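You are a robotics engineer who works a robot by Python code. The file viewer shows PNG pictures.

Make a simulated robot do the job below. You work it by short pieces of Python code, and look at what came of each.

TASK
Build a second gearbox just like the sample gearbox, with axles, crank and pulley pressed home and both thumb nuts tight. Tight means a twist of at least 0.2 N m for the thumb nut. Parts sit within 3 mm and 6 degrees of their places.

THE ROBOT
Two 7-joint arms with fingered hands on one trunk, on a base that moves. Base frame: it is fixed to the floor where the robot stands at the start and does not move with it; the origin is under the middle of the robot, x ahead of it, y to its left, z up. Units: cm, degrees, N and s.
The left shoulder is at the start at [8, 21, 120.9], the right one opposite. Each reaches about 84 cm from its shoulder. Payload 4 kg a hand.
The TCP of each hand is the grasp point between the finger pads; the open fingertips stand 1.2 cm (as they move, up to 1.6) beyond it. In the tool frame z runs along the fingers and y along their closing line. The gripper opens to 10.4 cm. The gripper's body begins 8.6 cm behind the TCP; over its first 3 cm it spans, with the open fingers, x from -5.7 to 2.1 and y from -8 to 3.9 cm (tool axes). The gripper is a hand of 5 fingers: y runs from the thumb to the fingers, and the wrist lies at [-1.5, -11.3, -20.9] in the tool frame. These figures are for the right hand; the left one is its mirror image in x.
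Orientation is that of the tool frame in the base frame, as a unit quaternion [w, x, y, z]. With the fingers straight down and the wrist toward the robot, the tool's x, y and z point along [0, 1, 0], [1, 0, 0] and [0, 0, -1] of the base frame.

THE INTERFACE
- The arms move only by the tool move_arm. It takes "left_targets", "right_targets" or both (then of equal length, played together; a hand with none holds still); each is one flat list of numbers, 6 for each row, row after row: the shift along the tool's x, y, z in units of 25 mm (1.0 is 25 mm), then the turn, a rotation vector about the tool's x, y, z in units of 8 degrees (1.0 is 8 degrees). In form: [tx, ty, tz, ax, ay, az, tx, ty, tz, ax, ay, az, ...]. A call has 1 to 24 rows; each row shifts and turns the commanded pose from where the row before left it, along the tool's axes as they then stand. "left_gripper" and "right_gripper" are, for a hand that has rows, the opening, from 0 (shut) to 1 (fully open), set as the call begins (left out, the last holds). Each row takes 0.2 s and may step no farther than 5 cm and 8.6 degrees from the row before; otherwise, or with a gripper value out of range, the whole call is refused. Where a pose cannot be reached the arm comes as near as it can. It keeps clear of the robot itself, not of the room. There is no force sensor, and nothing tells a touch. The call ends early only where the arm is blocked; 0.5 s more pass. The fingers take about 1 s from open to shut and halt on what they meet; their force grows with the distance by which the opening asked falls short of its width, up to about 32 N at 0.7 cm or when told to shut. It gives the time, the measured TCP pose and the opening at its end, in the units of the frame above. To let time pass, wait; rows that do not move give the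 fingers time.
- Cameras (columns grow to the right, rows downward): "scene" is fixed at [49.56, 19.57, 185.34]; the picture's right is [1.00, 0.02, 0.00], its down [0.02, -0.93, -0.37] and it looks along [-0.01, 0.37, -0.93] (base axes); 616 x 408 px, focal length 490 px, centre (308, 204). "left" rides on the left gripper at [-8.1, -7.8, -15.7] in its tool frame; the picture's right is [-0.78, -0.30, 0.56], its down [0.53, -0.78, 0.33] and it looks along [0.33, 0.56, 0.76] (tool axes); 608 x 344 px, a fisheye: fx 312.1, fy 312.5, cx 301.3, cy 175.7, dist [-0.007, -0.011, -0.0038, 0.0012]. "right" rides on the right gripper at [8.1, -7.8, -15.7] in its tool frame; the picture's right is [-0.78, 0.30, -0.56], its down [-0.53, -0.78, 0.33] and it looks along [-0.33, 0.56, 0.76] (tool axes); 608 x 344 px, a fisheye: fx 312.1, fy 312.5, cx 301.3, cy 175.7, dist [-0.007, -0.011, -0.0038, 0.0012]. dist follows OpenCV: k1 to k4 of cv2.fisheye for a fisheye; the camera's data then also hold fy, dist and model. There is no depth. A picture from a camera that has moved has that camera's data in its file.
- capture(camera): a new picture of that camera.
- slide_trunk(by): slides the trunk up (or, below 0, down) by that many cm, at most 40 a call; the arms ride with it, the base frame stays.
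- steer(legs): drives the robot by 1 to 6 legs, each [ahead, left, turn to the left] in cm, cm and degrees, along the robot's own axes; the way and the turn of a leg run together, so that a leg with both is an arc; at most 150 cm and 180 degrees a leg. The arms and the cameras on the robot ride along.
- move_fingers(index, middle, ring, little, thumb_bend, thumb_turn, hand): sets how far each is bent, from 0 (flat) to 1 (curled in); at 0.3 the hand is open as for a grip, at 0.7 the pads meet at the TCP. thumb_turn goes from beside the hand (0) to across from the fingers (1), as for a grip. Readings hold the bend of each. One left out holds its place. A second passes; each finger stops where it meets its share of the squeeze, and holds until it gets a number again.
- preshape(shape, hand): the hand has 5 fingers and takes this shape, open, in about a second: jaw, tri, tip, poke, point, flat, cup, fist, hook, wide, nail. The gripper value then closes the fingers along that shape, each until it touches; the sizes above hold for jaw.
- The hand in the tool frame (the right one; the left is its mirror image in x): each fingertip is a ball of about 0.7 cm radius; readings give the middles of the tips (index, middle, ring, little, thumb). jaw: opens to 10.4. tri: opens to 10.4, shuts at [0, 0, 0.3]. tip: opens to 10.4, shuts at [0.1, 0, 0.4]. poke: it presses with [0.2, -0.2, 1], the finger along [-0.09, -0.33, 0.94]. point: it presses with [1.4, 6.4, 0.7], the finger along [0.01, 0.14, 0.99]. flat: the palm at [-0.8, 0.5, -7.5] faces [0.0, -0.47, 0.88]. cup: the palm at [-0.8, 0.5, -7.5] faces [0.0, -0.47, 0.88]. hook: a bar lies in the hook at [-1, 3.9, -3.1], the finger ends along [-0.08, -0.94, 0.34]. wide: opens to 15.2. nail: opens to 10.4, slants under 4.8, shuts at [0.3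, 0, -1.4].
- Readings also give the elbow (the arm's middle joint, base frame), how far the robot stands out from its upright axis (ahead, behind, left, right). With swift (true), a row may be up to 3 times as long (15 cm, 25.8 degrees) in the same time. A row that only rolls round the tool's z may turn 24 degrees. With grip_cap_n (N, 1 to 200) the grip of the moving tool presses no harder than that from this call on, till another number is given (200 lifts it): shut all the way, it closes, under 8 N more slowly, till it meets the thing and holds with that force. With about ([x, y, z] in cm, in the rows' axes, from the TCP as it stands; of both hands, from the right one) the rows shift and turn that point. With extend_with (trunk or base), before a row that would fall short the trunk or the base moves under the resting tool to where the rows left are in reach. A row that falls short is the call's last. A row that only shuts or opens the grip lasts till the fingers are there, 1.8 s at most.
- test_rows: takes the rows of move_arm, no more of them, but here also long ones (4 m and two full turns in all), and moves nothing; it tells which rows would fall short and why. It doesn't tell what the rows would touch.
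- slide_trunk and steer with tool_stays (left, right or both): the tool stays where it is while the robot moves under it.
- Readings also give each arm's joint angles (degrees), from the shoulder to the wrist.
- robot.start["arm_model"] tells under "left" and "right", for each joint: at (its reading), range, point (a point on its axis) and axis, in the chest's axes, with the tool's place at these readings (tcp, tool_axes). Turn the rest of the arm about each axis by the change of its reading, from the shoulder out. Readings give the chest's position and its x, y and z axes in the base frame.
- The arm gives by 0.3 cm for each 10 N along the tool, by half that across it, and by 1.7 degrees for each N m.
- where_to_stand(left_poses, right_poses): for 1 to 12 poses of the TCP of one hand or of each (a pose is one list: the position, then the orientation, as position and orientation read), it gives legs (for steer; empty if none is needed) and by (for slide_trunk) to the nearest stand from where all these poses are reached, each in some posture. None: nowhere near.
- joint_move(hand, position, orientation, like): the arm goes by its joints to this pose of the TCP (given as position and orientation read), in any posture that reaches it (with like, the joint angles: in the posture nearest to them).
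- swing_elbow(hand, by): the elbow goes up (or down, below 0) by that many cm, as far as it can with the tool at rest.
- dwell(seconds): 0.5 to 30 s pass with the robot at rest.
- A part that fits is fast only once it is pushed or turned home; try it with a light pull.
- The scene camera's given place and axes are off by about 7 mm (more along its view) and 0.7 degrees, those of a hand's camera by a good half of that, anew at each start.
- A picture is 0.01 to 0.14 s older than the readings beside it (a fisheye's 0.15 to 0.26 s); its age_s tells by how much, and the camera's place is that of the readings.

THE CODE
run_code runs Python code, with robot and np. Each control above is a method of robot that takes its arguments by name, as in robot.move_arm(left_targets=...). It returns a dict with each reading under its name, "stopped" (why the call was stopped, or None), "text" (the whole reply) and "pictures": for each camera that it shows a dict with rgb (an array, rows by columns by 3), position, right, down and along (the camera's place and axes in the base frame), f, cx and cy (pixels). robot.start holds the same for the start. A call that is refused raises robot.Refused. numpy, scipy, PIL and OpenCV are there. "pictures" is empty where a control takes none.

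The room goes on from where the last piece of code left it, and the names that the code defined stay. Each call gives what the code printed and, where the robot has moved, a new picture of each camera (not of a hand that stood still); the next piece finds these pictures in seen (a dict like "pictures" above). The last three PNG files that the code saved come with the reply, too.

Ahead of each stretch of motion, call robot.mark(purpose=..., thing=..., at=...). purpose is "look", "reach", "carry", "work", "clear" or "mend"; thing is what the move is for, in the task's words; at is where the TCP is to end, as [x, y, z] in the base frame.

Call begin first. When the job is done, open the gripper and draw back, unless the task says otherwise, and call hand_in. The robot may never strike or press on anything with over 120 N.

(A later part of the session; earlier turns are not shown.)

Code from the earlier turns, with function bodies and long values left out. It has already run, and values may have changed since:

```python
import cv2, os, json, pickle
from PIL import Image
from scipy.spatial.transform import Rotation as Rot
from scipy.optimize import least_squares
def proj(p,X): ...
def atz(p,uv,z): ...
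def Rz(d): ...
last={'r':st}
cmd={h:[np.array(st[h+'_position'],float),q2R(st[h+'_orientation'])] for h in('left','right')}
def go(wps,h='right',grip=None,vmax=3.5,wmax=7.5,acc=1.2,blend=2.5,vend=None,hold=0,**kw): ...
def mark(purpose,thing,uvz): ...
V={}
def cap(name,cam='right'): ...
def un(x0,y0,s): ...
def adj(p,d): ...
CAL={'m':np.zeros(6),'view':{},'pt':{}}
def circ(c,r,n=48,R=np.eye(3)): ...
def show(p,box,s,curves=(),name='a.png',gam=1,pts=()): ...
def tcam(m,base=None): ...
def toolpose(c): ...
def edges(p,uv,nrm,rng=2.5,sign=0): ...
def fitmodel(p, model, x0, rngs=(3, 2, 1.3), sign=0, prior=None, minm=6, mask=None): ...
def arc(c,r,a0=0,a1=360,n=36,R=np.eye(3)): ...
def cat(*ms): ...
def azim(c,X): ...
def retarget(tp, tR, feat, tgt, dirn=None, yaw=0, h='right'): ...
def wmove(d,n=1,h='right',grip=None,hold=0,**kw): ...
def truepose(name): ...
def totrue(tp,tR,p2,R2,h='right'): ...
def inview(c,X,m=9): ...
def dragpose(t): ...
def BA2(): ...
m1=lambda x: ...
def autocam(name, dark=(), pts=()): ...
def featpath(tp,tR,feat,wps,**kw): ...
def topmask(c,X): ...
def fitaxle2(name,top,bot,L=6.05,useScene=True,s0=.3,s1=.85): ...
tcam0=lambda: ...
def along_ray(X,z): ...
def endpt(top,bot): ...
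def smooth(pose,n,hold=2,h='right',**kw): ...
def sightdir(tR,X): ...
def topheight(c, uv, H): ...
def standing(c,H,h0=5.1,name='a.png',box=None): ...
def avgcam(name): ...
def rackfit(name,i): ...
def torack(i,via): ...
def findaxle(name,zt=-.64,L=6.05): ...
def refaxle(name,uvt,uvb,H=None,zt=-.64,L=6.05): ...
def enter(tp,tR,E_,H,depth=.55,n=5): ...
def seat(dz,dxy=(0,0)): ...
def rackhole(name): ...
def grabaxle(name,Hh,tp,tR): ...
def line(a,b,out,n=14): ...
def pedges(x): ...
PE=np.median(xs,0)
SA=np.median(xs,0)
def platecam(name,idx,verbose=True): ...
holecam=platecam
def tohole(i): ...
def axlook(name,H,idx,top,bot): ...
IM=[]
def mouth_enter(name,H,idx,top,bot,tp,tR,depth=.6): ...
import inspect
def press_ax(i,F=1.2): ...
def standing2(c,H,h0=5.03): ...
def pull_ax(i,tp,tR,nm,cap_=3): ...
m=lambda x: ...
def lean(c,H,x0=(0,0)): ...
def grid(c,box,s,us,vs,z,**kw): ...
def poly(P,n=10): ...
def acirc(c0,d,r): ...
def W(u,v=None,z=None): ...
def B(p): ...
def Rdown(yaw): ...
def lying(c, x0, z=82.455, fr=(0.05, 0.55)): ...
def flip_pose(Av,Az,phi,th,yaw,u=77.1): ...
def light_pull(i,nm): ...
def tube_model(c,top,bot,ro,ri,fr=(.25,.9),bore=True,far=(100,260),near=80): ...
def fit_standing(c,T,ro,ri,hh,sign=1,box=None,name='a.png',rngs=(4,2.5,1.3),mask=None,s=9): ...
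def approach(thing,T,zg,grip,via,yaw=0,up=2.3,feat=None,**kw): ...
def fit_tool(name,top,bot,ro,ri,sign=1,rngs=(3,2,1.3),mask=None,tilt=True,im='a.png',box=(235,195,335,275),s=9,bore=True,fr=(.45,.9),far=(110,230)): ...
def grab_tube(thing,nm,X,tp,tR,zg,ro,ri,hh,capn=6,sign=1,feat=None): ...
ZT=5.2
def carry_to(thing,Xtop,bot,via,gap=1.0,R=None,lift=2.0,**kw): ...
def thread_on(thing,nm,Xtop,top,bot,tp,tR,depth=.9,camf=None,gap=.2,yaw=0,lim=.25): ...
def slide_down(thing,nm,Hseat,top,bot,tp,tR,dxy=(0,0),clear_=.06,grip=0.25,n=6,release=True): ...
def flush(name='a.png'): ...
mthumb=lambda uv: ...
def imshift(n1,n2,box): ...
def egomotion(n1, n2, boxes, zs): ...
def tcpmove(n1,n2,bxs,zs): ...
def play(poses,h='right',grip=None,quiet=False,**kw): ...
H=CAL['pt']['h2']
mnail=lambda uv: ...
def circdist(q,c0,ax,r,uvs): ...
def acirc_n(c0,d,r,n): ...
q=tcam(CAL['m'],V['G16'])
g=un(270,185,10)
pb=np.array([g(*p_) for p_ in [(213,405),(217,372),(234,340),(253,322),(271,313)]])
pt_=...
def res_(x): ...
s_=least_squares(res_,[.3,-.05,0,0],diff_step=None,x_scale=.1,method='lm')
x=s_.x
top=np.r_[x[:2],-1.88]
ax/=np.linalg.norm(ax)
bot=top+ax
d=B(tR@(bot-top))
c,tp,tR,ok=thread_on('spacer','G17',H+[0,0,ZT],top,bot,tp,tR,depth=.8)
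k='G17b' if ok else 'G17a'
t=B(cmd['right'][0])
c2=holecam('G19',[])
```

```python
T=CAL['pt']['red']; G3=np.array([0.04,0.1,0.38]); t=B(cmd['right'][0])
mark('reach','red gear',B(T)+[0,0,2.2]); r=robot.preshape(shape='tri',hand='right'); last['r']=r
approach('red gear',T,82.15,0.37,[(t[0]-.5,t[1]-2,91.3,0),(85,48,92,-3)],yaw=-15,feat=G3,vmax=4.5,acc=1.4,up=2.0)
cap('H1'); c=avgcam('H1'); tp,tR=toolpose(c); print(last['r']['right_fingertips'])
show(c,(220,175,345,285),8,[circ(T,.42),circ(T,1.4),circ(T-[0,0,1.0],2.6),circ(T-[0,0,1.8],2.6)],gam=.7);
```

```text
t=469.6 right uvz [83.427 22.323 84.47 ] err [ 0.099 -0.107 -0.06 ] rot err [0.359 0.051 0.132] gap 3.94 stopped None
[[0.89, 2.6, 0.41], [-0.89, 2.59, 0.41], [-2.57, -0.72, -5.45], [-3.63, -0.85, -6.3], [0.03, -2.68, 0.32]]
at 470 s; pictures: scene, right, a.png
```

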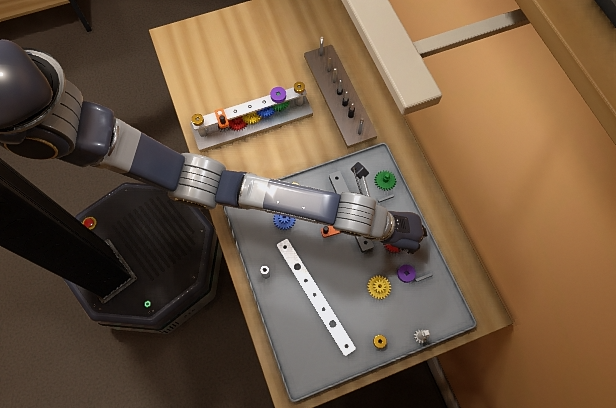

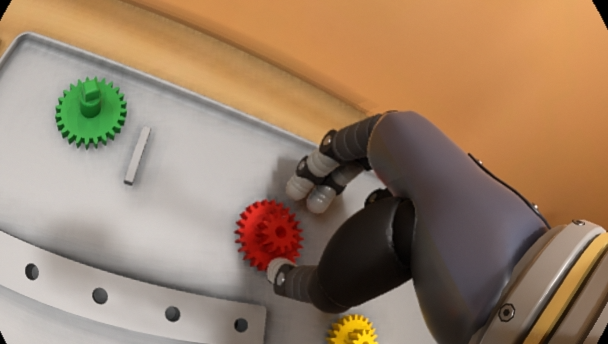

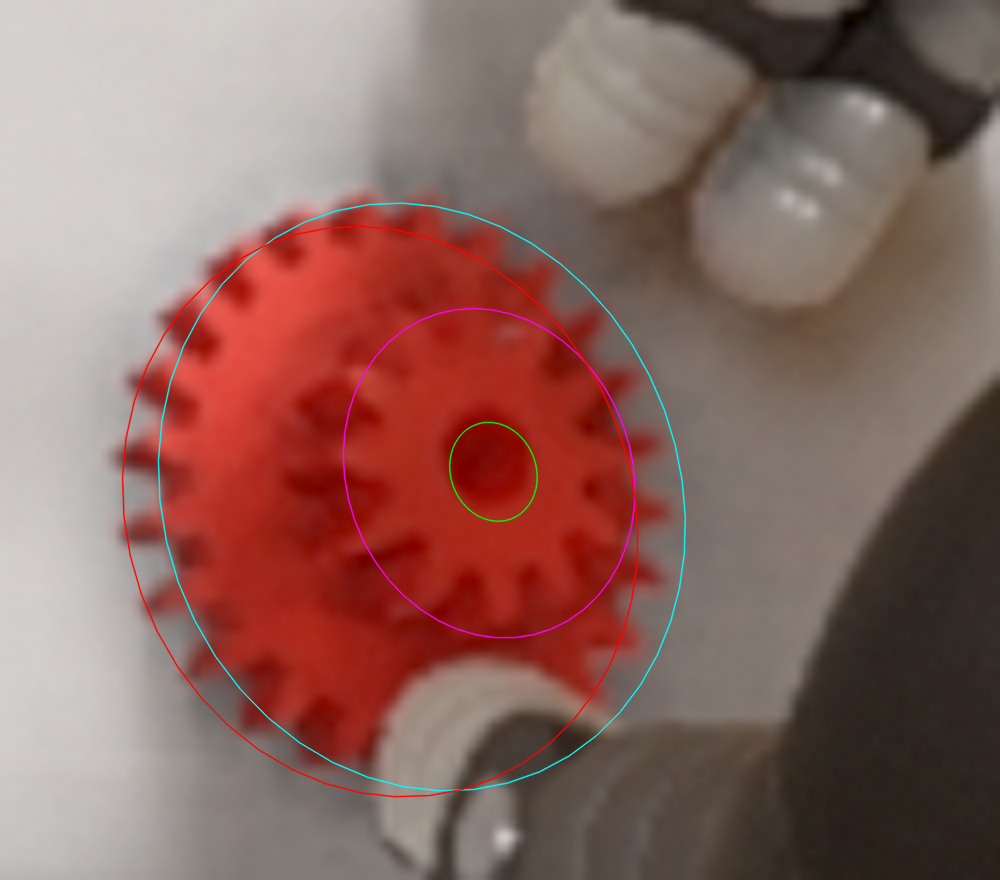

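```python
def gear_prof(N,ph,m=.2,thin=0.0):
    rp=N*m/2; ra=rp+m; rf=rp-1.25*m; pts=[]
    hw=[(rf,.17),(rp,.135),(ra,.055)]
    for k in range(N):
        a0=np.radians(ph)+2*np.pi*k/N
        for r_,w in hw: pts.append((r_,a0-(w-thin)/r_))
        for r_,w in hw[::-1]: pts.append((r_,a0+(w-thin)/r_))
    pts=np.array(pts); return np.c_[pts[:,0]*np.cos(pts[:,1]),pts[:,0]*np.sin(pts[:,1]),0*pts[:,0]]
def colscore(rgb,col):
    R_,G_,B_=[rgb[...,i].astype(float) for i in range(3)]
    if col=='red': return np.clip(((R_-G_)/(R_+G_+10)-.2)/.4,0,1)
    if col=='yel': return np.clip(((G_-B_)/(G_+B_+10)-.3)/.4,0,1)
    if col=='blue': return np.clip(((B_-R_)/(B_+R_+10)+.0)/.4,0,1)
    if col=='grn': return np.clip(((G_-R_)/(G_+R_+10)+.0)/.3,0,1)
def gear_frame(up,x):
    # up: nominal axis (+z world or -z tool); x: two tilts in degrees
    R0=np.eye(3) if up[2]>0 else np.diag([1.,-1,-1])
    return Rot.from_rotvec(np.radians([x[0],x[1],0])).as_matrix()@R0
def gear_render(c,box,Cb,Rg,ph,th,extra=None,ss=4):
    x0,y0,x1,y1=box; im=np.zeros(((y1-y0)*ss,(x1-x0)*ss),np.uint8); pr=gear_prof(24,ph)
    def fill(P): cv2.fillPoly(im,[np.round(((proj(c,P)-[x0,y0]+.5)*ss-.5)*16).astype(np.int32)],255,cv2.LINE_8,4)
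    for z in np.linspace(0,th,9): fill(Cb+(pr+[0,0,z])@Rg.T)
    for r_,z0,z1 in (extra or []):
        for z in np.linspace(z0,z1,6): fill(Cb+circ([0,0,z],r_)@Rg.T)
    return cv2.GaussianBlur(cv2.resize(im.astype(np.float32)/255,(x1-x0,y1-y0),interpolation=cv2.INTER_AREA),(0,0),.8)
def gearfit(c,Cb,col,up=(0,0,1),ph=None,th=.8,extra=((1.15,.8,1.8),),valid=None,sig=(1,1,.15,.01,.01),tilt=(0,0),im='a.png',s=7,verbose=True):
    u,v=proj(c,Cb+gear_frame(up,tilt)@[0,0,.6])[0]; rad=int(3.3*312/np.linalg.norm(c['position']-Cb)*1.05)
    box=(max(int(u)-rad,0),max(int(v)-rad,0),min(int(u)+rad,608),min(int(v)+rad,344)); x0,y0,x1,y1=box
    obs=colscore(c['rgb'][y0:y1,x0:x1],col); yy,xx=np.mgrid[y0:y1,x0:x1]; ok=np.ones_like(obs,bool) if valid is None else valid(xx,yy)
    p0=np.r_[Cb,tilt,0.]
    f=lambda p:((gear_render(c,box,p[:3],gear_frame(up,p[3:5]),p[5],th,extra)-obs)[ok])
    def gn(p,free,its):
        st=np.array([.02,.02,.03,.7,.7,.6]); sg=np.r_[sig,1e3]
        for _ in range(its):
            r0=f(p); J=np.stack([(f(p+st*np.eye(6)[k])-f(p-st*np.eye(6)[k]))/(2*st[k]) for k in free],1); w=1/(1+(r0/.4)**2)/.5**2
            A=J.T@(J*w[:,None])+np.diag(1/sg[free]**2); b=-J.T@(w*r0)-(p-p0)[free]/sg[free]**2; p=p.copy(); p[free]+=np.linalg.solve(A,b)
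        return p
    p=p0.copy(); p[5]=ph or 0
    p=gn(p,[0,1],3)
    if ph is None: p[5]=min(np.arange(0,15,1.5),key=lambda a:(f(np.r_[p[:5],a])**2).sum())
    p=gn(p,[0,1,2,3,4,5],5); Rg=gear_frame(up,p[3:5])
    if verbose: print('gear bottom',(B(p[:3]) if up[2]>0 else p[:3]),'tilt',p[3:5],'phase %.1f'%(p[5]%15),'rms %.3f'%np.sqrt((f(p)**2).mean()))
    pr=gear_prof(24,p[5]); pr=np.vstack([pr,pr[:1]])
    if im!=False:
        o=show(c,box,s,[(p[:3]+pr@Rg.T,2),(p[:3]+(pr+[0,0,th])@Rg.T,0),(p[:3]+circ([0,0,1.8],.42)@Rg.T,2),(p[:3]+circ([0,0,1.8],1.4)@Rg.T,2)],im,gam=.7)
        if im is None: IM.append(o)
    return p[:3],Rg,p[5],p[3:5]
import time; t0=time.time()
vthumb=lambda xx,yy:~((yy>255)&(xx>265))
Cb,Rg,ph,_=gearfit(c,np.r_[T[:2],80.55],'red',valid=vthumb,s=9); print(time.time()-t0)
```

```text
gear bottom [83.843 22.105 80.066] tilt [ 0. -0.] phase 13.6 rms 0.055
1.0125060081481934
at 470 s; pictures: a.png
```

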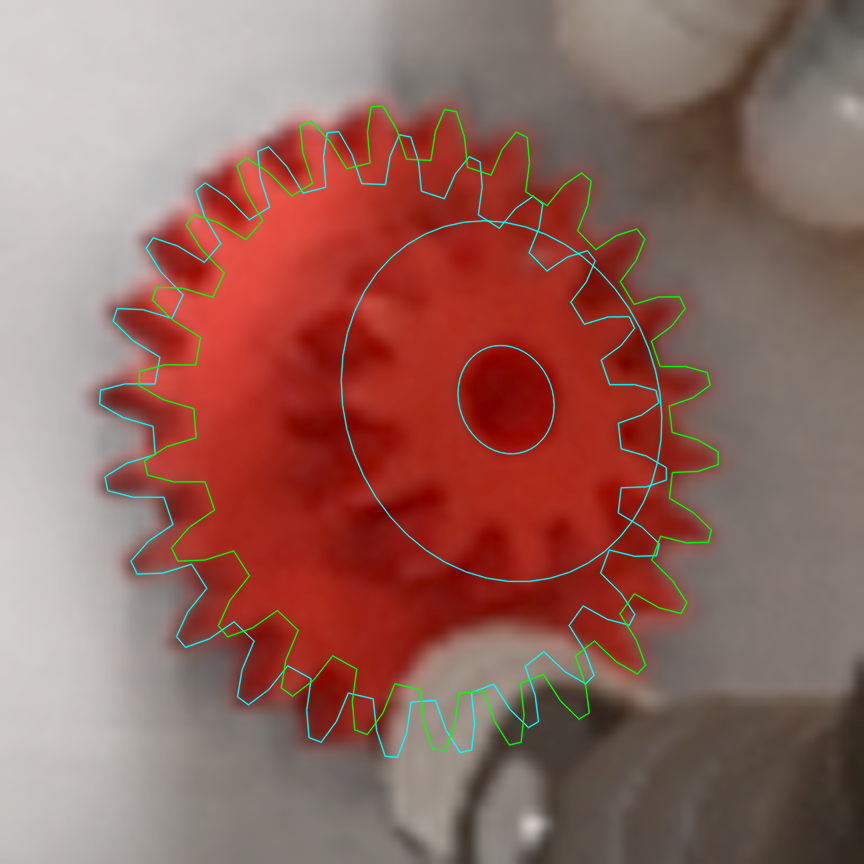

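```python
def gear_prof(N,ph,m=.2,thin=0.0,er=.055):
    rp=N*m/2; ra=rp+m-er; rf=rp-1.25*m-er; pts=[]
    hw=[(rf,.165),(rp-er,.13),(ra,.055)]
    for k in range(N):
        a0=np.radians(ph)+2*np.pi*k/N
        for r_,w in hw: pts.append((r_,a0-(w-thin)/r_))
        for r_,w in hw[::-1]: pts.append((r_,a0+(w-thin)/r_))
    pts=np.array(pts); return np.c_[pts[:,0]*np.cos(pts[:,1]),pts[:,0]*np.sin(pts[:,1]),0*pts[:,0]]
Cb,Rg,ph,_=gearfit(c,np.r_[T[:2],80.5],'red',valid=vthumb,im=False)
for th_ in (.7,.8,.9,1.0): gearfit(c,np.r_[T[:2],80.5],'red',valid=vthumb,im=False,ph=ph,th=th_)
Cb,Rg,ph,_=gearfit(c,np.r_[T[:2],80.5],'red',valid=vthumb,im=False,sig=(1,1,.005,.01,.01),ph=ph)
x,ee,res=fitmodel(c,lambda x:arc([Cb[0],Cb[1],x[0]],x[1],0,360,30),[82.3,.42],sign=1,minm=4); print('bore top z, r',x,res)
```

```text
gear bottom [83.741 22.28  80.416] tilt [ 0. -0.] phase 13.5 rms 0.054
gear bottom [83.721 22.313 80.547] tilt [ 0. -0.] phase 13.5 rms 0.055
gear bottom [83.748 22.269 80.399] tilt [ 0. -0.] phase 13.5 rms 0.055
gear bottom [83.761 22.247 80.284] tilt [0.001 0.   ] phase 13.6 rms 0.058
gear bottom [83.772 22.227 80.183] tilt [0.001 0.   ] phase 13.7 rms 0.067
gear bottom [83.713 22.319 80.499] tilt [0.001 0.   ] phase 13.5 rms 0.055
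bore top z, r [82.357  0.413] 0.10559741300362491
at 470 s; pictures: none, as the robot has not moved
```

```python
def vgrip(xx,yy,y0=243): return ~((yy>y0)&(xx>266))&~((yy<222)&(xx>282))&~(xx>322)
def grab_gear(thing,nm,col,Cb,tp,tR,ztcp=82.38,capn=6,extra=((1.15,.8,1.8),)):
    pz=retarget(tp,tR,G3,np.r_[Cb[:2],ztcp-G3[2]]); mark('reach',thing,B(pz[0])); smooth(pz,5,hold=1)
    cap(nm+'o'); tp,tR=toolpose(avgcam(nm+'o')); zb=tp[2]-80.5; q=tcam(CAL['m'],V[nm+'o'])
    C0,Rg,ph,_=gearfit(q,np.r_[G3[:2],zb],col,up=(0,0,-1),valid=lambda x,y:vgrip(x,y,252),im=None,s=5,sig=(1,1,.08,.01,.01),extra=extra)
    d=np.r_[C0[:2]-G3[:2],0]
    if np.linalg.norm(d)>.25: smooth((cmd['right'][0]+.7*cmd['right'][1]@d,cmd['right'][1]),2,hold=0,quiet=True)
    r=wmove((0,0,0),1,grip=0,grip_cap_n=capn,hold=1); print(r['right_fingertips'])
    cap(nm); q=tcam(CAL['m'],V[nm])
    C1,Rg,ph,tl=gearfit(q,np.r_[G3[:2],C0[2]],col,up=(0,0,-1),valid=vgrip,im=None,s=5,sig=(1,1,.05,.01,.01),extra=extra); flush(); return C1,Rg,ph,tl
C1,Rg,ph,tl=grab_gear('red gear','H2','red',Cb,tp,tR)
```

```text
t=471.0 right uvz [83.346 22.442 82.47 ] err [-0.198  0.021  0.076] rot err [0.359 0.051 0.132] gap 3.94 stopped None
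gear bottom [-0.108  0.245  1.987] tilt [-0.  0.] phase 6.2 rms 0.051
t=472.7 right uvz [83.346 22.442 82.47 ] err [-0.198  0.021  0.076] rot err [0.359 0.051 0.132] gap 2.04 stopped None
[[0.81, 1.45, 0.42], [-0.93, 1.78, 0.38], [-2.49, -0.64, -6.07], [-3.55, -0.83, -6.71], [0.08, -1.99, 0.35]]
gear bottom [-0.112 -0.006  1.937] tilt [0. 0.] phase 14.8 rms 0.093
at 473 s; pictures: scene, right, a.png
```

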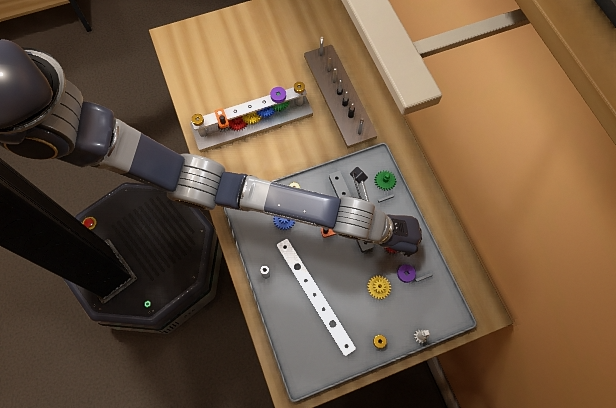

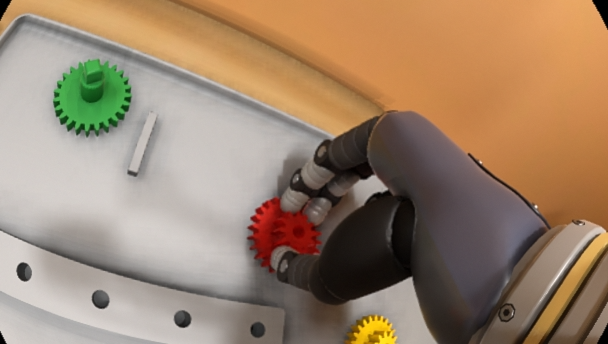

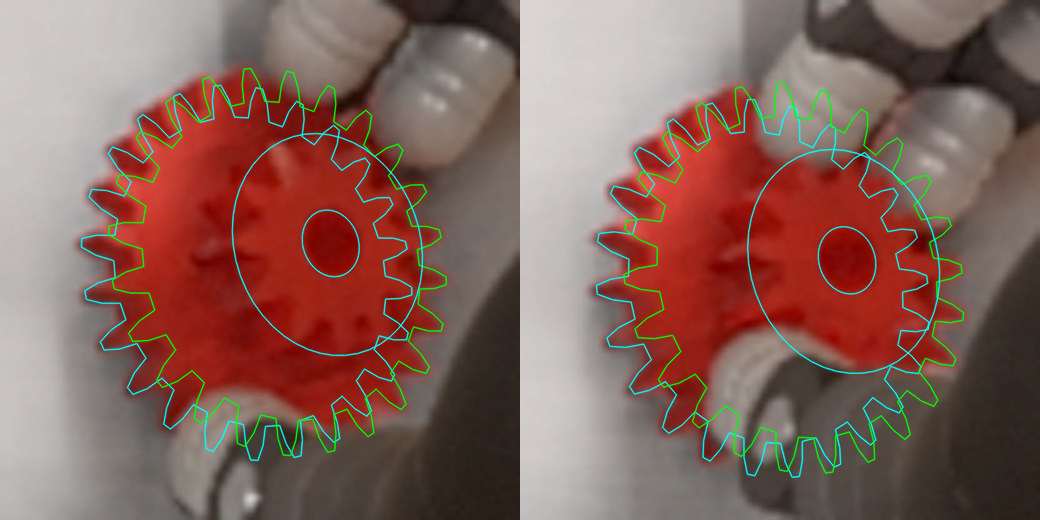

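```python
mark('carry','red gear',B(cmd['right'][0])+[0,0,1.5]); r=wmove((0,0,1.5),3,hold=1); print(r['right_fingertips'])
def vgrip(xx,yy,y0=243): return ~((yy>y0)&(xx>266))&~((yy<226)&(xx>277))&~(xx>322)
def gear_in_hand(nm,col,C1,ph,tl,extra=((1.15,.8,1.8),),im='a.png',s=7,sz=.05,valid=None):
    q=tcam(CAL['m'],V[nm]); C2,Rg,ph,tl=gearfit(q,C1,col,up=(0,0,-1),valid=valid or vgrip,im=im,s=s,sig=(1,1,sz,3,3),extra=extra,ph=ph,tilt=tl); return C2,Rg,ph,tl
cap('H3'); C2,Rg,ph,tl=gear_in_hand('H3','red',C1,ph,(0,0))
```

```text
t=473.7 right uvz [83.45  22.325 84.02 ] err [-0.094 -0.096  0.126] rot err [ 0.256 -0.     0.132] gap 2.05 stopped None
[[0.81, 1.45, 0.42], [-0.93, 1.78, 0.38], [-2.46, -0.5, -6.52], [-3.8, -0.52, -6.97], [-0.02, -2.02, 0.37]]
gear bottom [-0.088 -0.015  1.917] tilt [-0.308  0.167] phase 14.9 rms 0.047
at 474 s; pictures: scene, right, a.png
```

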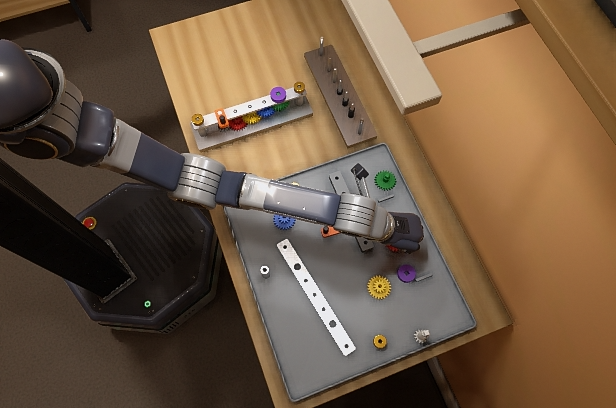

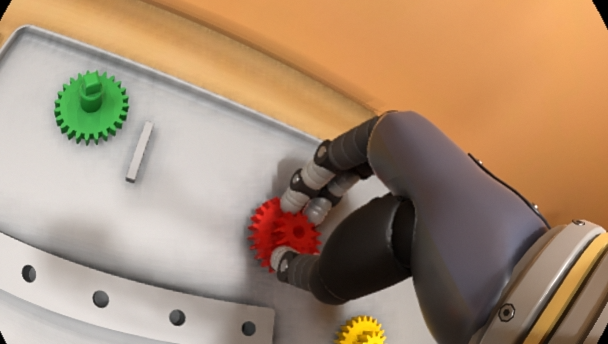

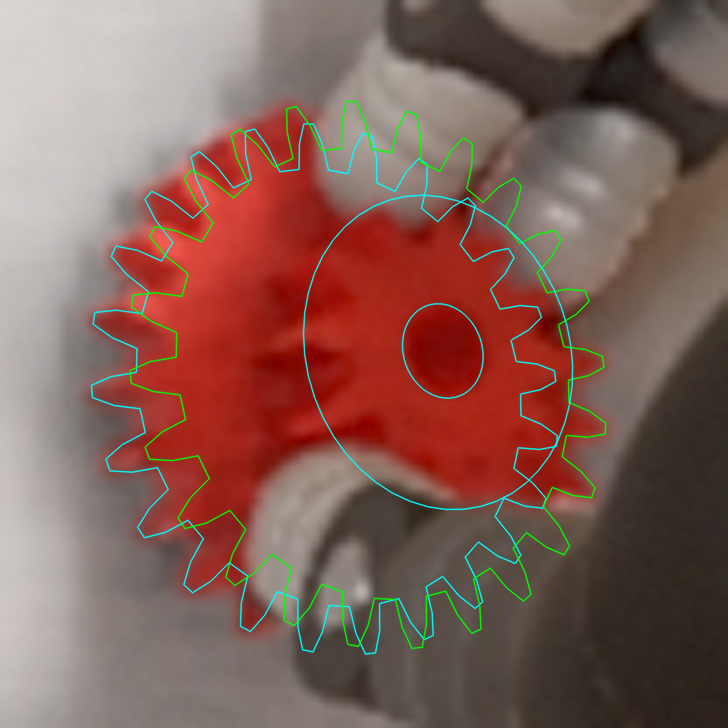

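```python
def gearmask(rgb):
    m=np.maximum.reduce([colscore(rgb,k) for k in ('red','blue','grn')]+[colscore(rgb,'yel')*(rgb[...,1].astype(float)>.72*rgb[...,0])*((rgb[...,1].astype(float)-rgb[...,2])/(rgb[...,1].astype(float)+rgb[...,2]+10)>.55)])>.5
    return cv2.dilate(m.astype(np.uint8),np.ones((9,9),np.uint8))>0
def platecam(name,idx,verbose=True,xmax=272,stud=True):
    c0=avgcam(name); d=np.zeros(6); gm=gearmask(c0['rgb'])
    def model(c):
        az=azim(c,SA); ms=[pedges(PE)]; w=[np.full(48,.45)]; sg=[np.zeros(48)]
        if stud: ms.append(arc(SA,.39,az-80,az+80,10)); w.append(np.full(10,.7)); sg.append(np.ones(10))
        for i in idx: ms.append(arc(CAL['pt']['h%d'%i],.397,0,360,20)); w.append(np.ones(20)); sg.append(np.ones(20))
        return (*cat(*ms),np.concatenate(w),np.concatenate(sg))
    a,b,w,sg=model(c0)
    for rg in (4,2.5,1.5,1.2):
        c=adj(c0,d); uv=proj(c,a); n=proj(c,b)-uv; n/=np.linalg.norm(n,axis=1)[:,None]
        e0,m0=edges(c,uv,n,rg,0); e1,m1_=edges(c,uv,n,rg,1); e=np.where(sg[:,None]>0,e1,e0); m=np.where(sg>0,m1_,m0)
        ok=(m>8)&(uv[:,0]>5)&(uv[:,1]>5)&(uv[:,1]<338)&(uv[:,0]<xmax)
        ok&=~gm[np.clip(uv[:,1].astype(int),0,343),np.clip(uv[:,0].astype(int),0,607)]
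        s=least_squares(lambda d:np.r_[d/([.09]*3+[.15]*3),(w*((proj(adj(c0,d),a)-e)*n).sum(1))[ok]/.35],d,loss='soft_l1'); d=s.x
    c=adj(c0,d); CAL['C'][name]=c
    if verbose: print('platecam',name,d,'med %.2f n %d'%(np.median(np.abs(((proj(c,a)-e)*n).sum(1))[ok]),ok.sum()))
    return c
holecam=platecam
H=CAL['pt']['h1']
carry_to('red gear',H+[0,0,ZT],C2,[(83.5,30,89.5,-12),(85,48,92.3,0),(86,60,92.3,0)],vmax=3.8,lift=1.2)
cap('H4'); c=holecam('H4',[]); tp,tR=toolpose(c); C2,Rg,ph,tl=gear_in_hand('H4','red',C2,ph,tl,im=None,s=6,sz=.03)
print('bot-axle top',B(tp+tR@C2-H-[0,0,ZT]))
IM.append(show(c,(130,130,305,285),4,[circ(CAL['pt']['h%d'%i]+[0,0,5.08],.39) for i in (0,1)]+[circ(CAL['pt']['studA'],.39)],name=None,gam=.75)); flush()
```

```text
t=478.5 right uvz [86.861 66.461 90.16 ] err [ 0.183 -0.034  0.246] rot err [ 0.159 -0.031  0.016] gap 2.05 stopped None
[0.81, 1.45, 0.42] [-0.03, -1.89, 0.29]
platecam H4 [ 0.039  0.022 -0.026 -0.031  0.029  0.008] med 0.12 n 46
gear bottom [-0.078 -0.019  1.908] tilt [2.626 1.984] phase 14.8 rms 0.050
bot-axle top [-0.066  0.137  1.251]
at 478 s; pictures: scene, right, a.png
```

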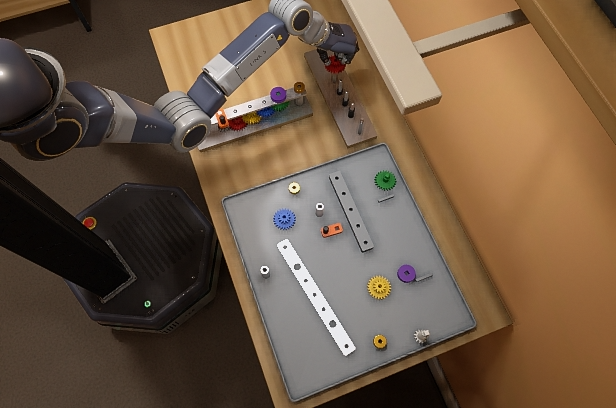

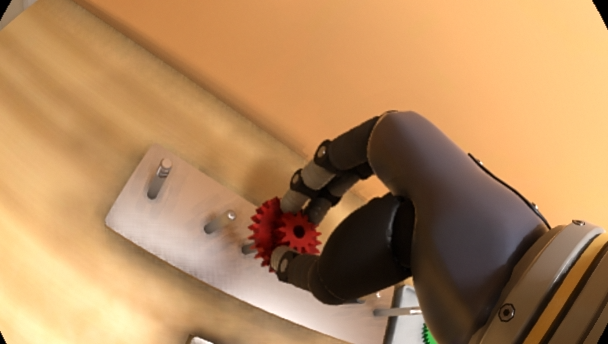

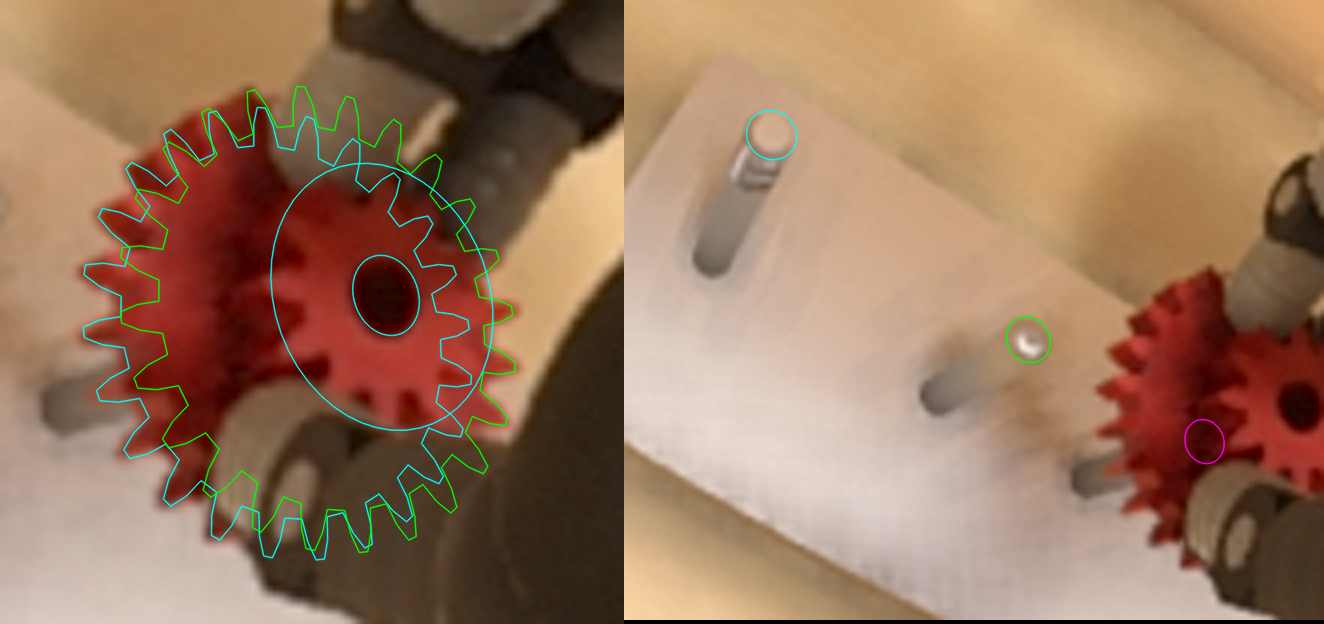

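```python
topg=C2+Rg@[0,0,1.8]
c,tp,tR,ok=thread_on('red gear','H5',H+[0,0,ZT],topg,C2,tp,tR,depth=.8)
C3,Rg3,ph3,tl3=gear_in_hand('H5b' if ok else 'H5a','red',C2,ph,tl,s=7,sz=.15)
```

```text
at tip [-0.024 -0.205  0.272] tilt [-0.148  0.078]
t=481.0 right uvz [86.618 66.419 88.08 ] err [-0.059 -0.171  0.294] rot err [ 0.169  0.019 -0.148] gap 1.98 stopped None
[0.81, 1.45, 0.42] [-0.03, -1.89, 0.29]
in [-0.067  0.04  -0.618]
gear bottom [-0.161  0.014  1.945] tilt [ 3.658 -0.296] phase 0.4 rms 0.059
at 481 s; pictures: scene, right, a.png
```

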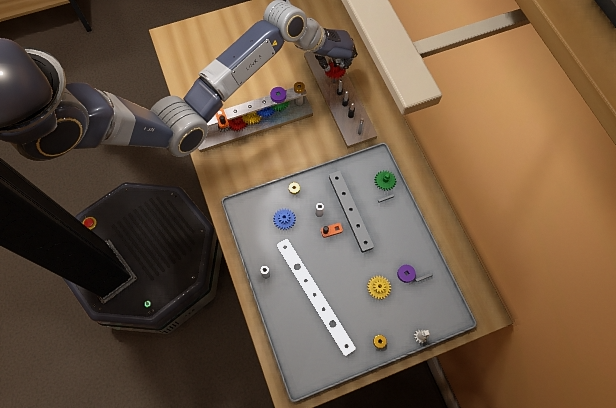

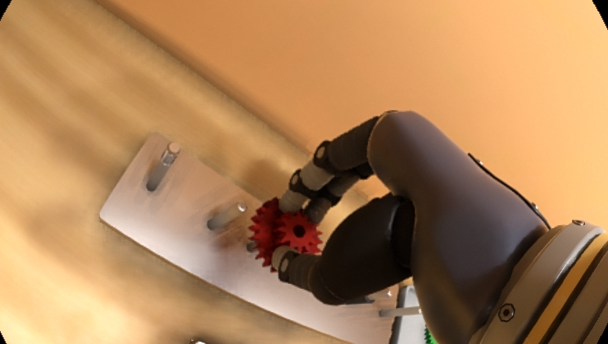

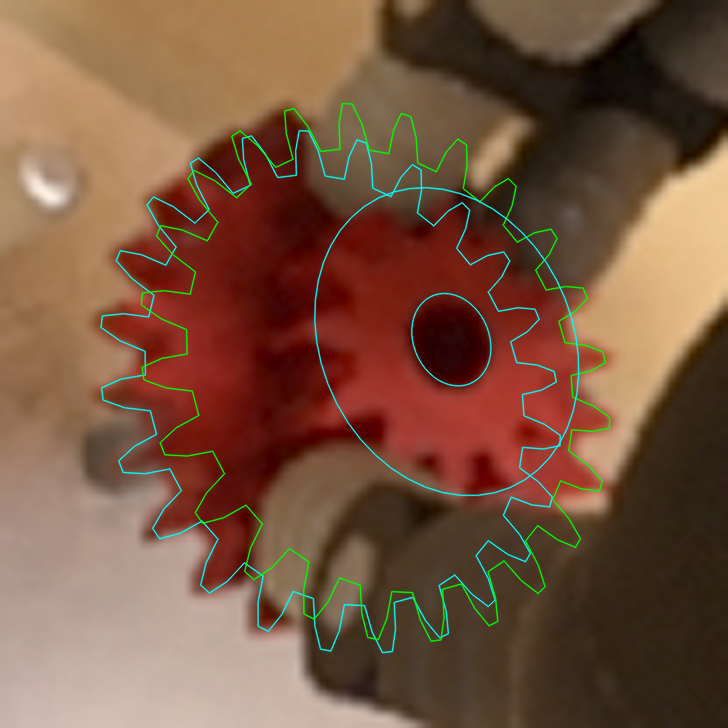

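```python
slide_down('red gear','H6',H,topg,C2,tp,tR,(.04,-.08),clear_=.12,grip=0.37)
c2=holecam('H6r',[]); Cr,Rr,phr,_=gearfit(c2,H,'red',valid=lambda x,y:vgrip(x,y,252),sig=(.02,.02,.3,2,2))
```

```text
t=482.5 right uvz [86.793 66.424 83.77 ] err [ 0.075 -0.086  0.446] rot err [ 0.264  0.083 -0.147] gap 2.0 stopped None
[0.81, 1.45, 0.42] [0.0, -1.84, 0.31]
platecam H6r [ 0.022  0.027 -0.025 -0.065  0.003  0.038] med 0.10 n 38
gear bottom [86.824 66.207 81.748] tilt [0.03  1.768] phase 7.8 rms 0.171
at 484 s; pictures: scene, right, a.png
```

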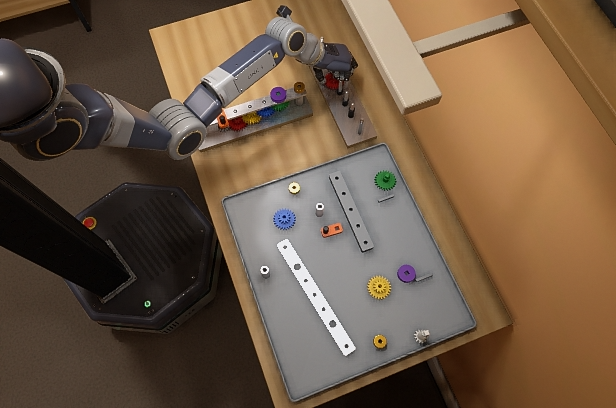

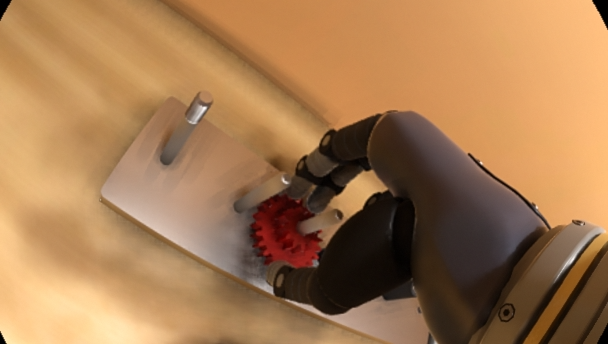

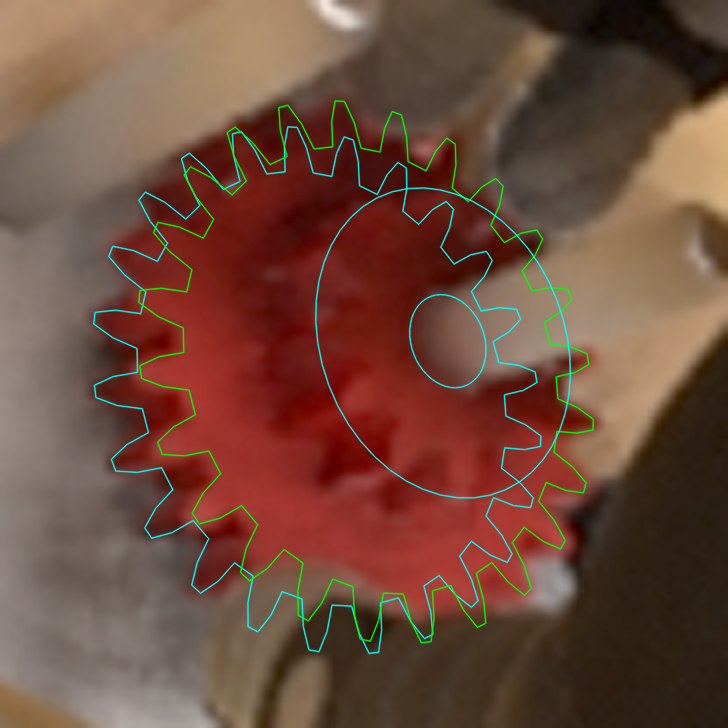

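```python
T=CAL['pt']['yel']; t=B(cmd['right'][0])
approach('yellow gear',T,82.15,0.37,[(t[0],t[1],90.5),(85,48,92,-3)],yaw=-20,feat=G3,vmax=4.5,acc=1.4,up=2.0)
cap('I1'); c=avgcam('I1'); tp,tR=toolpose(c)
Cb,Rg,ph,_=gearfit(c,np.r_[T[:2],80.5],'yel',valid=vthumb,sig=(1,1,.005,.01,.01),s=7)
```

```text
t=488.6 right uvz [75.702 14.174 84.56 ] err [-0.171  0.095  0.03 ] rot err [ 0.151 -0.058 -0.217] gap 3.92 stopped None
gear bottom [76.198 13.946 80.5  ] tilt [0. 0.] phase 4.6 rms 0.148
at 489 s; pictures: scene, right, a.png
```

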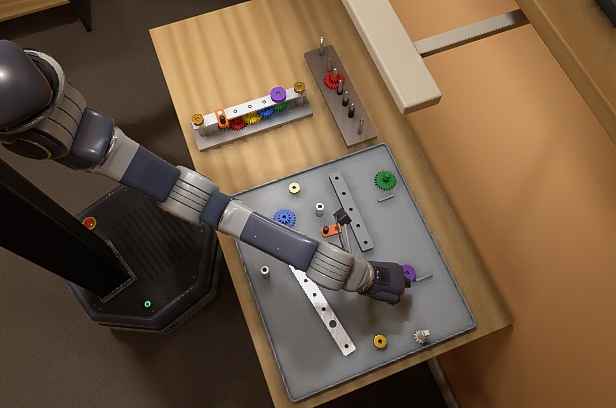

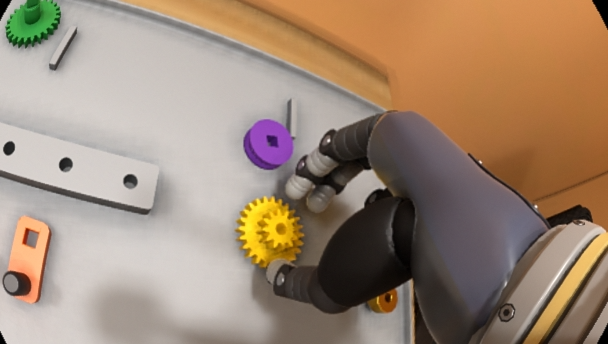

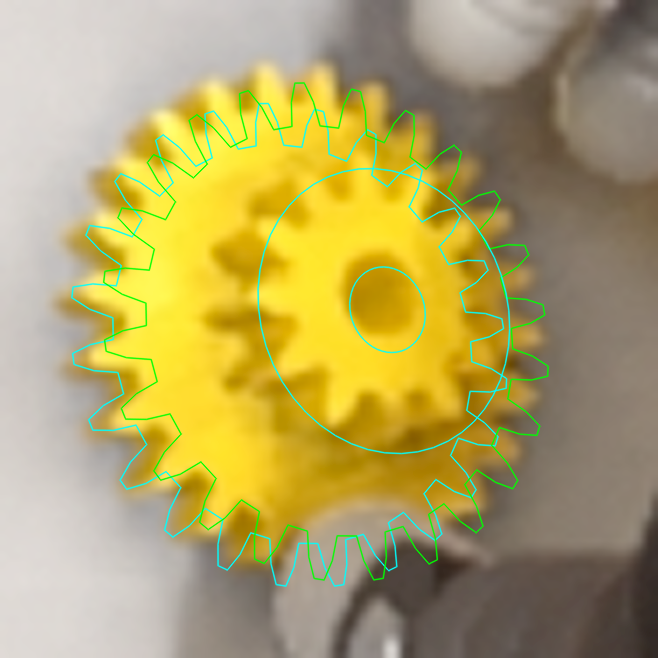

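```python
_cs0=colscore
YT=[.08,.35]
def colscore(rgb,col):
    if col=='yel':
        R_,G_,B_=[rgb[...,i].astype(float) for i in range(3)]; return np.clip(((G_-B_)/(G_+B_+10)-YT[0])/YT[1],0,1)
    return _cs0(rgb,col)
def gearmask(rgb):
    R_,G_,B_=[rgb[...,i].astype(float) for i in range(3)]
    m=(np.maximum.reduce([_cs0(rgb,k) for k in ('red','blue','grn')])>.5)|((G_-B_)/(G_+B_+10)>.5)
    return cv2.dilate(m.astype(np.uint8),np.ones((9,9),np.uint8))>0
print(c['rgb'][215,255],c['rgb'][255,268],c['rgb'][230,240],c['rgb'][232,310])
YT[:]=[.12,.4]
Cb,Rg,ph,_=gearfit(c,atz(c,(281,228),82.33)-[0,0,1.83],'yel',valid=vthumb,sig=(1,1,.005,.01,.01),s=7)
```

```text
[254 222  26] [196 142   6] [184 142  17] [102  89  74]
gear bottom [76.339 14.053 80.501] tilt [-0. -0.] phase 10.2 rms 0.071
at 489 s; pictures: a.png
```

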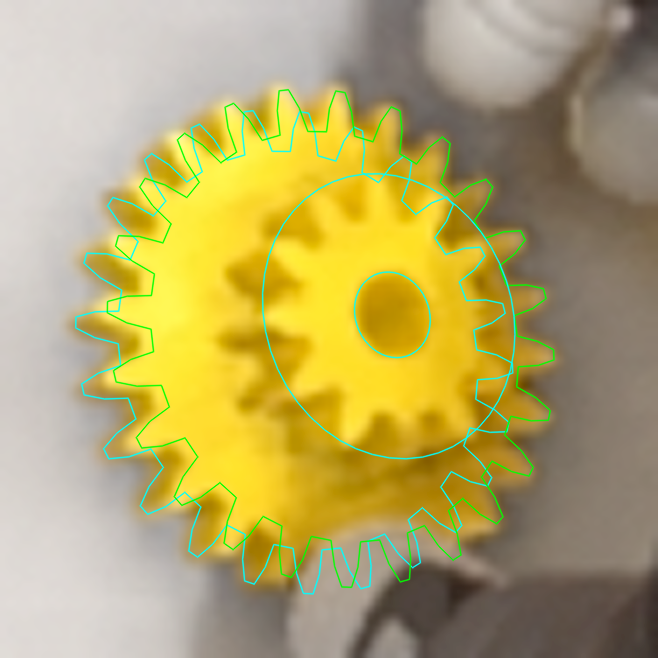

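```python
src=inspect.getsource(gearfit).replace("    if ph is None: p[5]=min(np.arange(0,15,1.5),key=lambda a:(f(np.r_[p[:5],a])**2).sum())\n","    if ph is None: p=min([gn(np.r_[p[:5],a],[0,1,5],3) for a in (0,4,8,11.5)],key=lambda p_:(f(p_)**2).sum())\n")
exec(src)
C1,Rg,ph,tl=grab_gear('yellow gear','I2','yel',Cb,tp,tR)
mark('carry','yellow gear',B(cmd['right'][0])+[0,0,1.5]); r=wmove((0,0,1.5),3,hold=1); print(r['right_fingertips'])
cap('I3'); C2,Rg,ph,tl=gear_in_hand('I3','yel',C1,ph,(0,0),im='b.png')
```

```text
t=490.0 right uvz [76.223 13.888 82.57 ] err [-0.117 -0.096  0.233] rot err [-0.     0.    -0.379] gap 3.92 stopped None
gear bottom [ 0.033 -0.022  1.803] tilt [ 0. -0.] phase 8.5 rms 0.063
t=491.1 right uvz [76.115 13.942 82.47 ] err [-0.225 -0.042  0.133] rot err [ 0.105  0.047 -0.217] gap 2.79 stopped None
[[0.86, 1.75, 0.46], [-0.83, 1.98, 0.34], [-2.55, -0.71, -5.89], [-3.56, -0.78, -6.52], [0.02, -1.98, 0.38]]
gear bottom [ 0.048 -0.207  1.797] tilt [-0. -0.] phase 8.2 rms 0.064
t=492.2 right uvz [76.261 14.088 83.74 ] err [-0.079  0.104 -0.097] rot err [ 0.151 -0.058 -0.217] gap 2.03 stopped None
[[0.95, 1.6, 0.41], [-0.92, 1.8, 0.43], [-2.54, -0.6, -6.27], [-3.73, -0.61, -6.78], [-0.04, -1.94, 0.33]]
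gear bottom [ 0.012 -0.2    1.763] tilt [ 2.388 -3.163] phase 10.8 rms 0.120
at 492 s; pictures: scene, right, a.png, b.png
```

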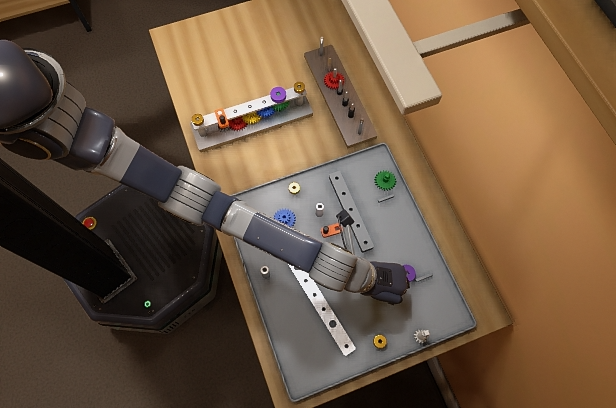

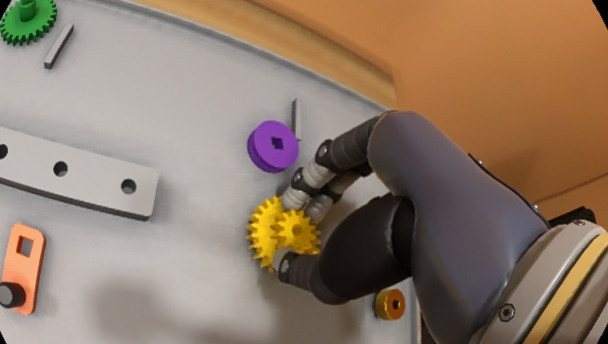

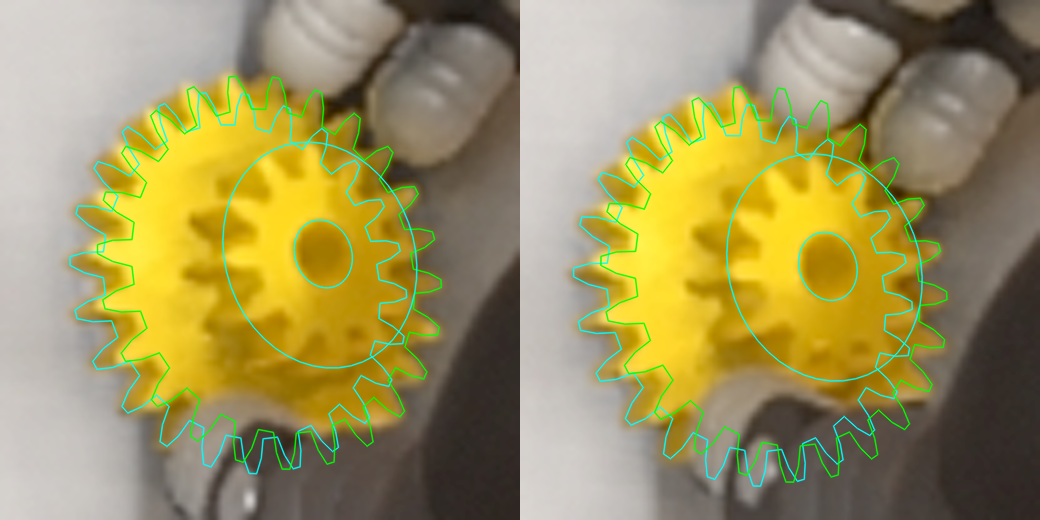

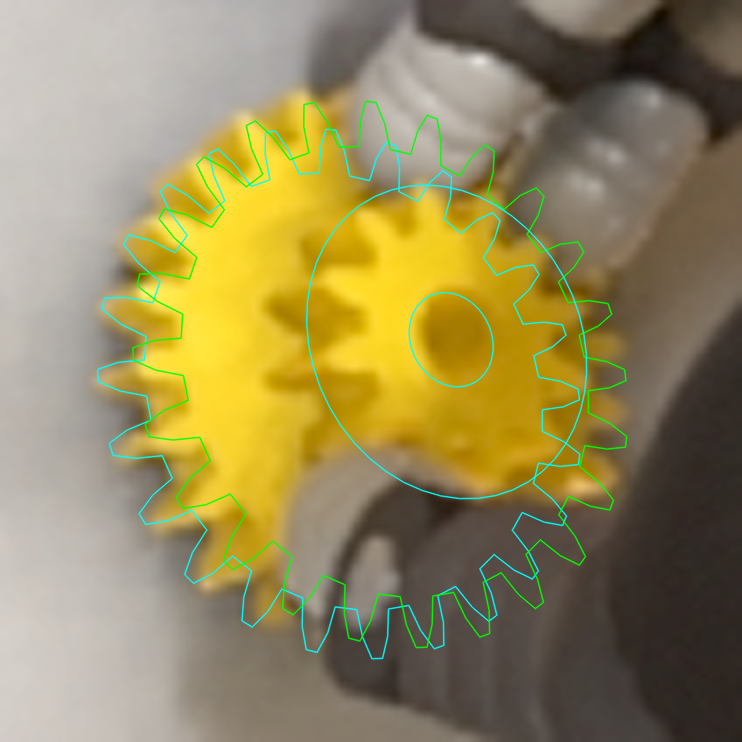

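```python
def gear_in_hand(nm,col,C1,ph,tl,extra=((1.15,.8,1.8),),im='a.png',s=7,sz=.05,valid=None,st=3):
    q=tcam(CAL['m'],V[nm]); return gearfit(q,C1,col,up=(0,0,-1),valid=valid or vgrip,im=im,s=s,sig=(1,1,sz,st,st),extra=extra,ph=None,tilt=tl)
C2,Rg,ph,tl=gear_in_hand('I3','yel',C1+[0,.1,.05],None,(0,0),im=False)
assert np.abs(tl).max()<6
H=CAL['pt']['h2']
carry_to('yellow gear',H+[0,0,ZT],C2,[(78,24,89.5,-16),(85,48,92.3,0),(86,57,92.3,0)],vmax=3.8,lift=1.2)
cap('I4'); c=holecam('I4',[]); tp,tR=toolpose(c); YT[:]=[.25,.35]; C2,Rg,ph,tl=gear_in_hand('I4','yel',C2,ph,tl,im=None,s=6,sz=.03)
print('bot-axle top',B(tp+tR@C2-H-[0,0,ZT]))
H1=CAL['pt']['h1']
IM.append(show(c,(175,180,275,275),7,[circ(H1+[0,0,5.08],.39),circ(H1+[0,0,1.83],1.35)],name=None,gam=.6)); flush()
```

```text
gear bottom [ 0.034 -0.042  1.774] tilt [-2.501 -2.467] phase 0.5 rms 0.077
t=497.1 right uvz [86.872 62.67  90.01 ] err [ 0.148 -0.099  0.239] rot err [ 0.128 -0.19  -0.079] gap 1.93 stopped None
[0.95, 1.6, 0.41] [0.1, -1.91, 0.3]
platecam I4 [-0.035  0.081 -0.03  -0.089 -0.056 -0.016] med 0.10 n 51
gear bottom [ 0.033 -0.107  1.755] tilt [2.016 0.702] phase 1.8 rms 0.074
bot-axle top [-0.191  0.14   1.204]
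at 497 s; pictures: scene, right, a.png
```

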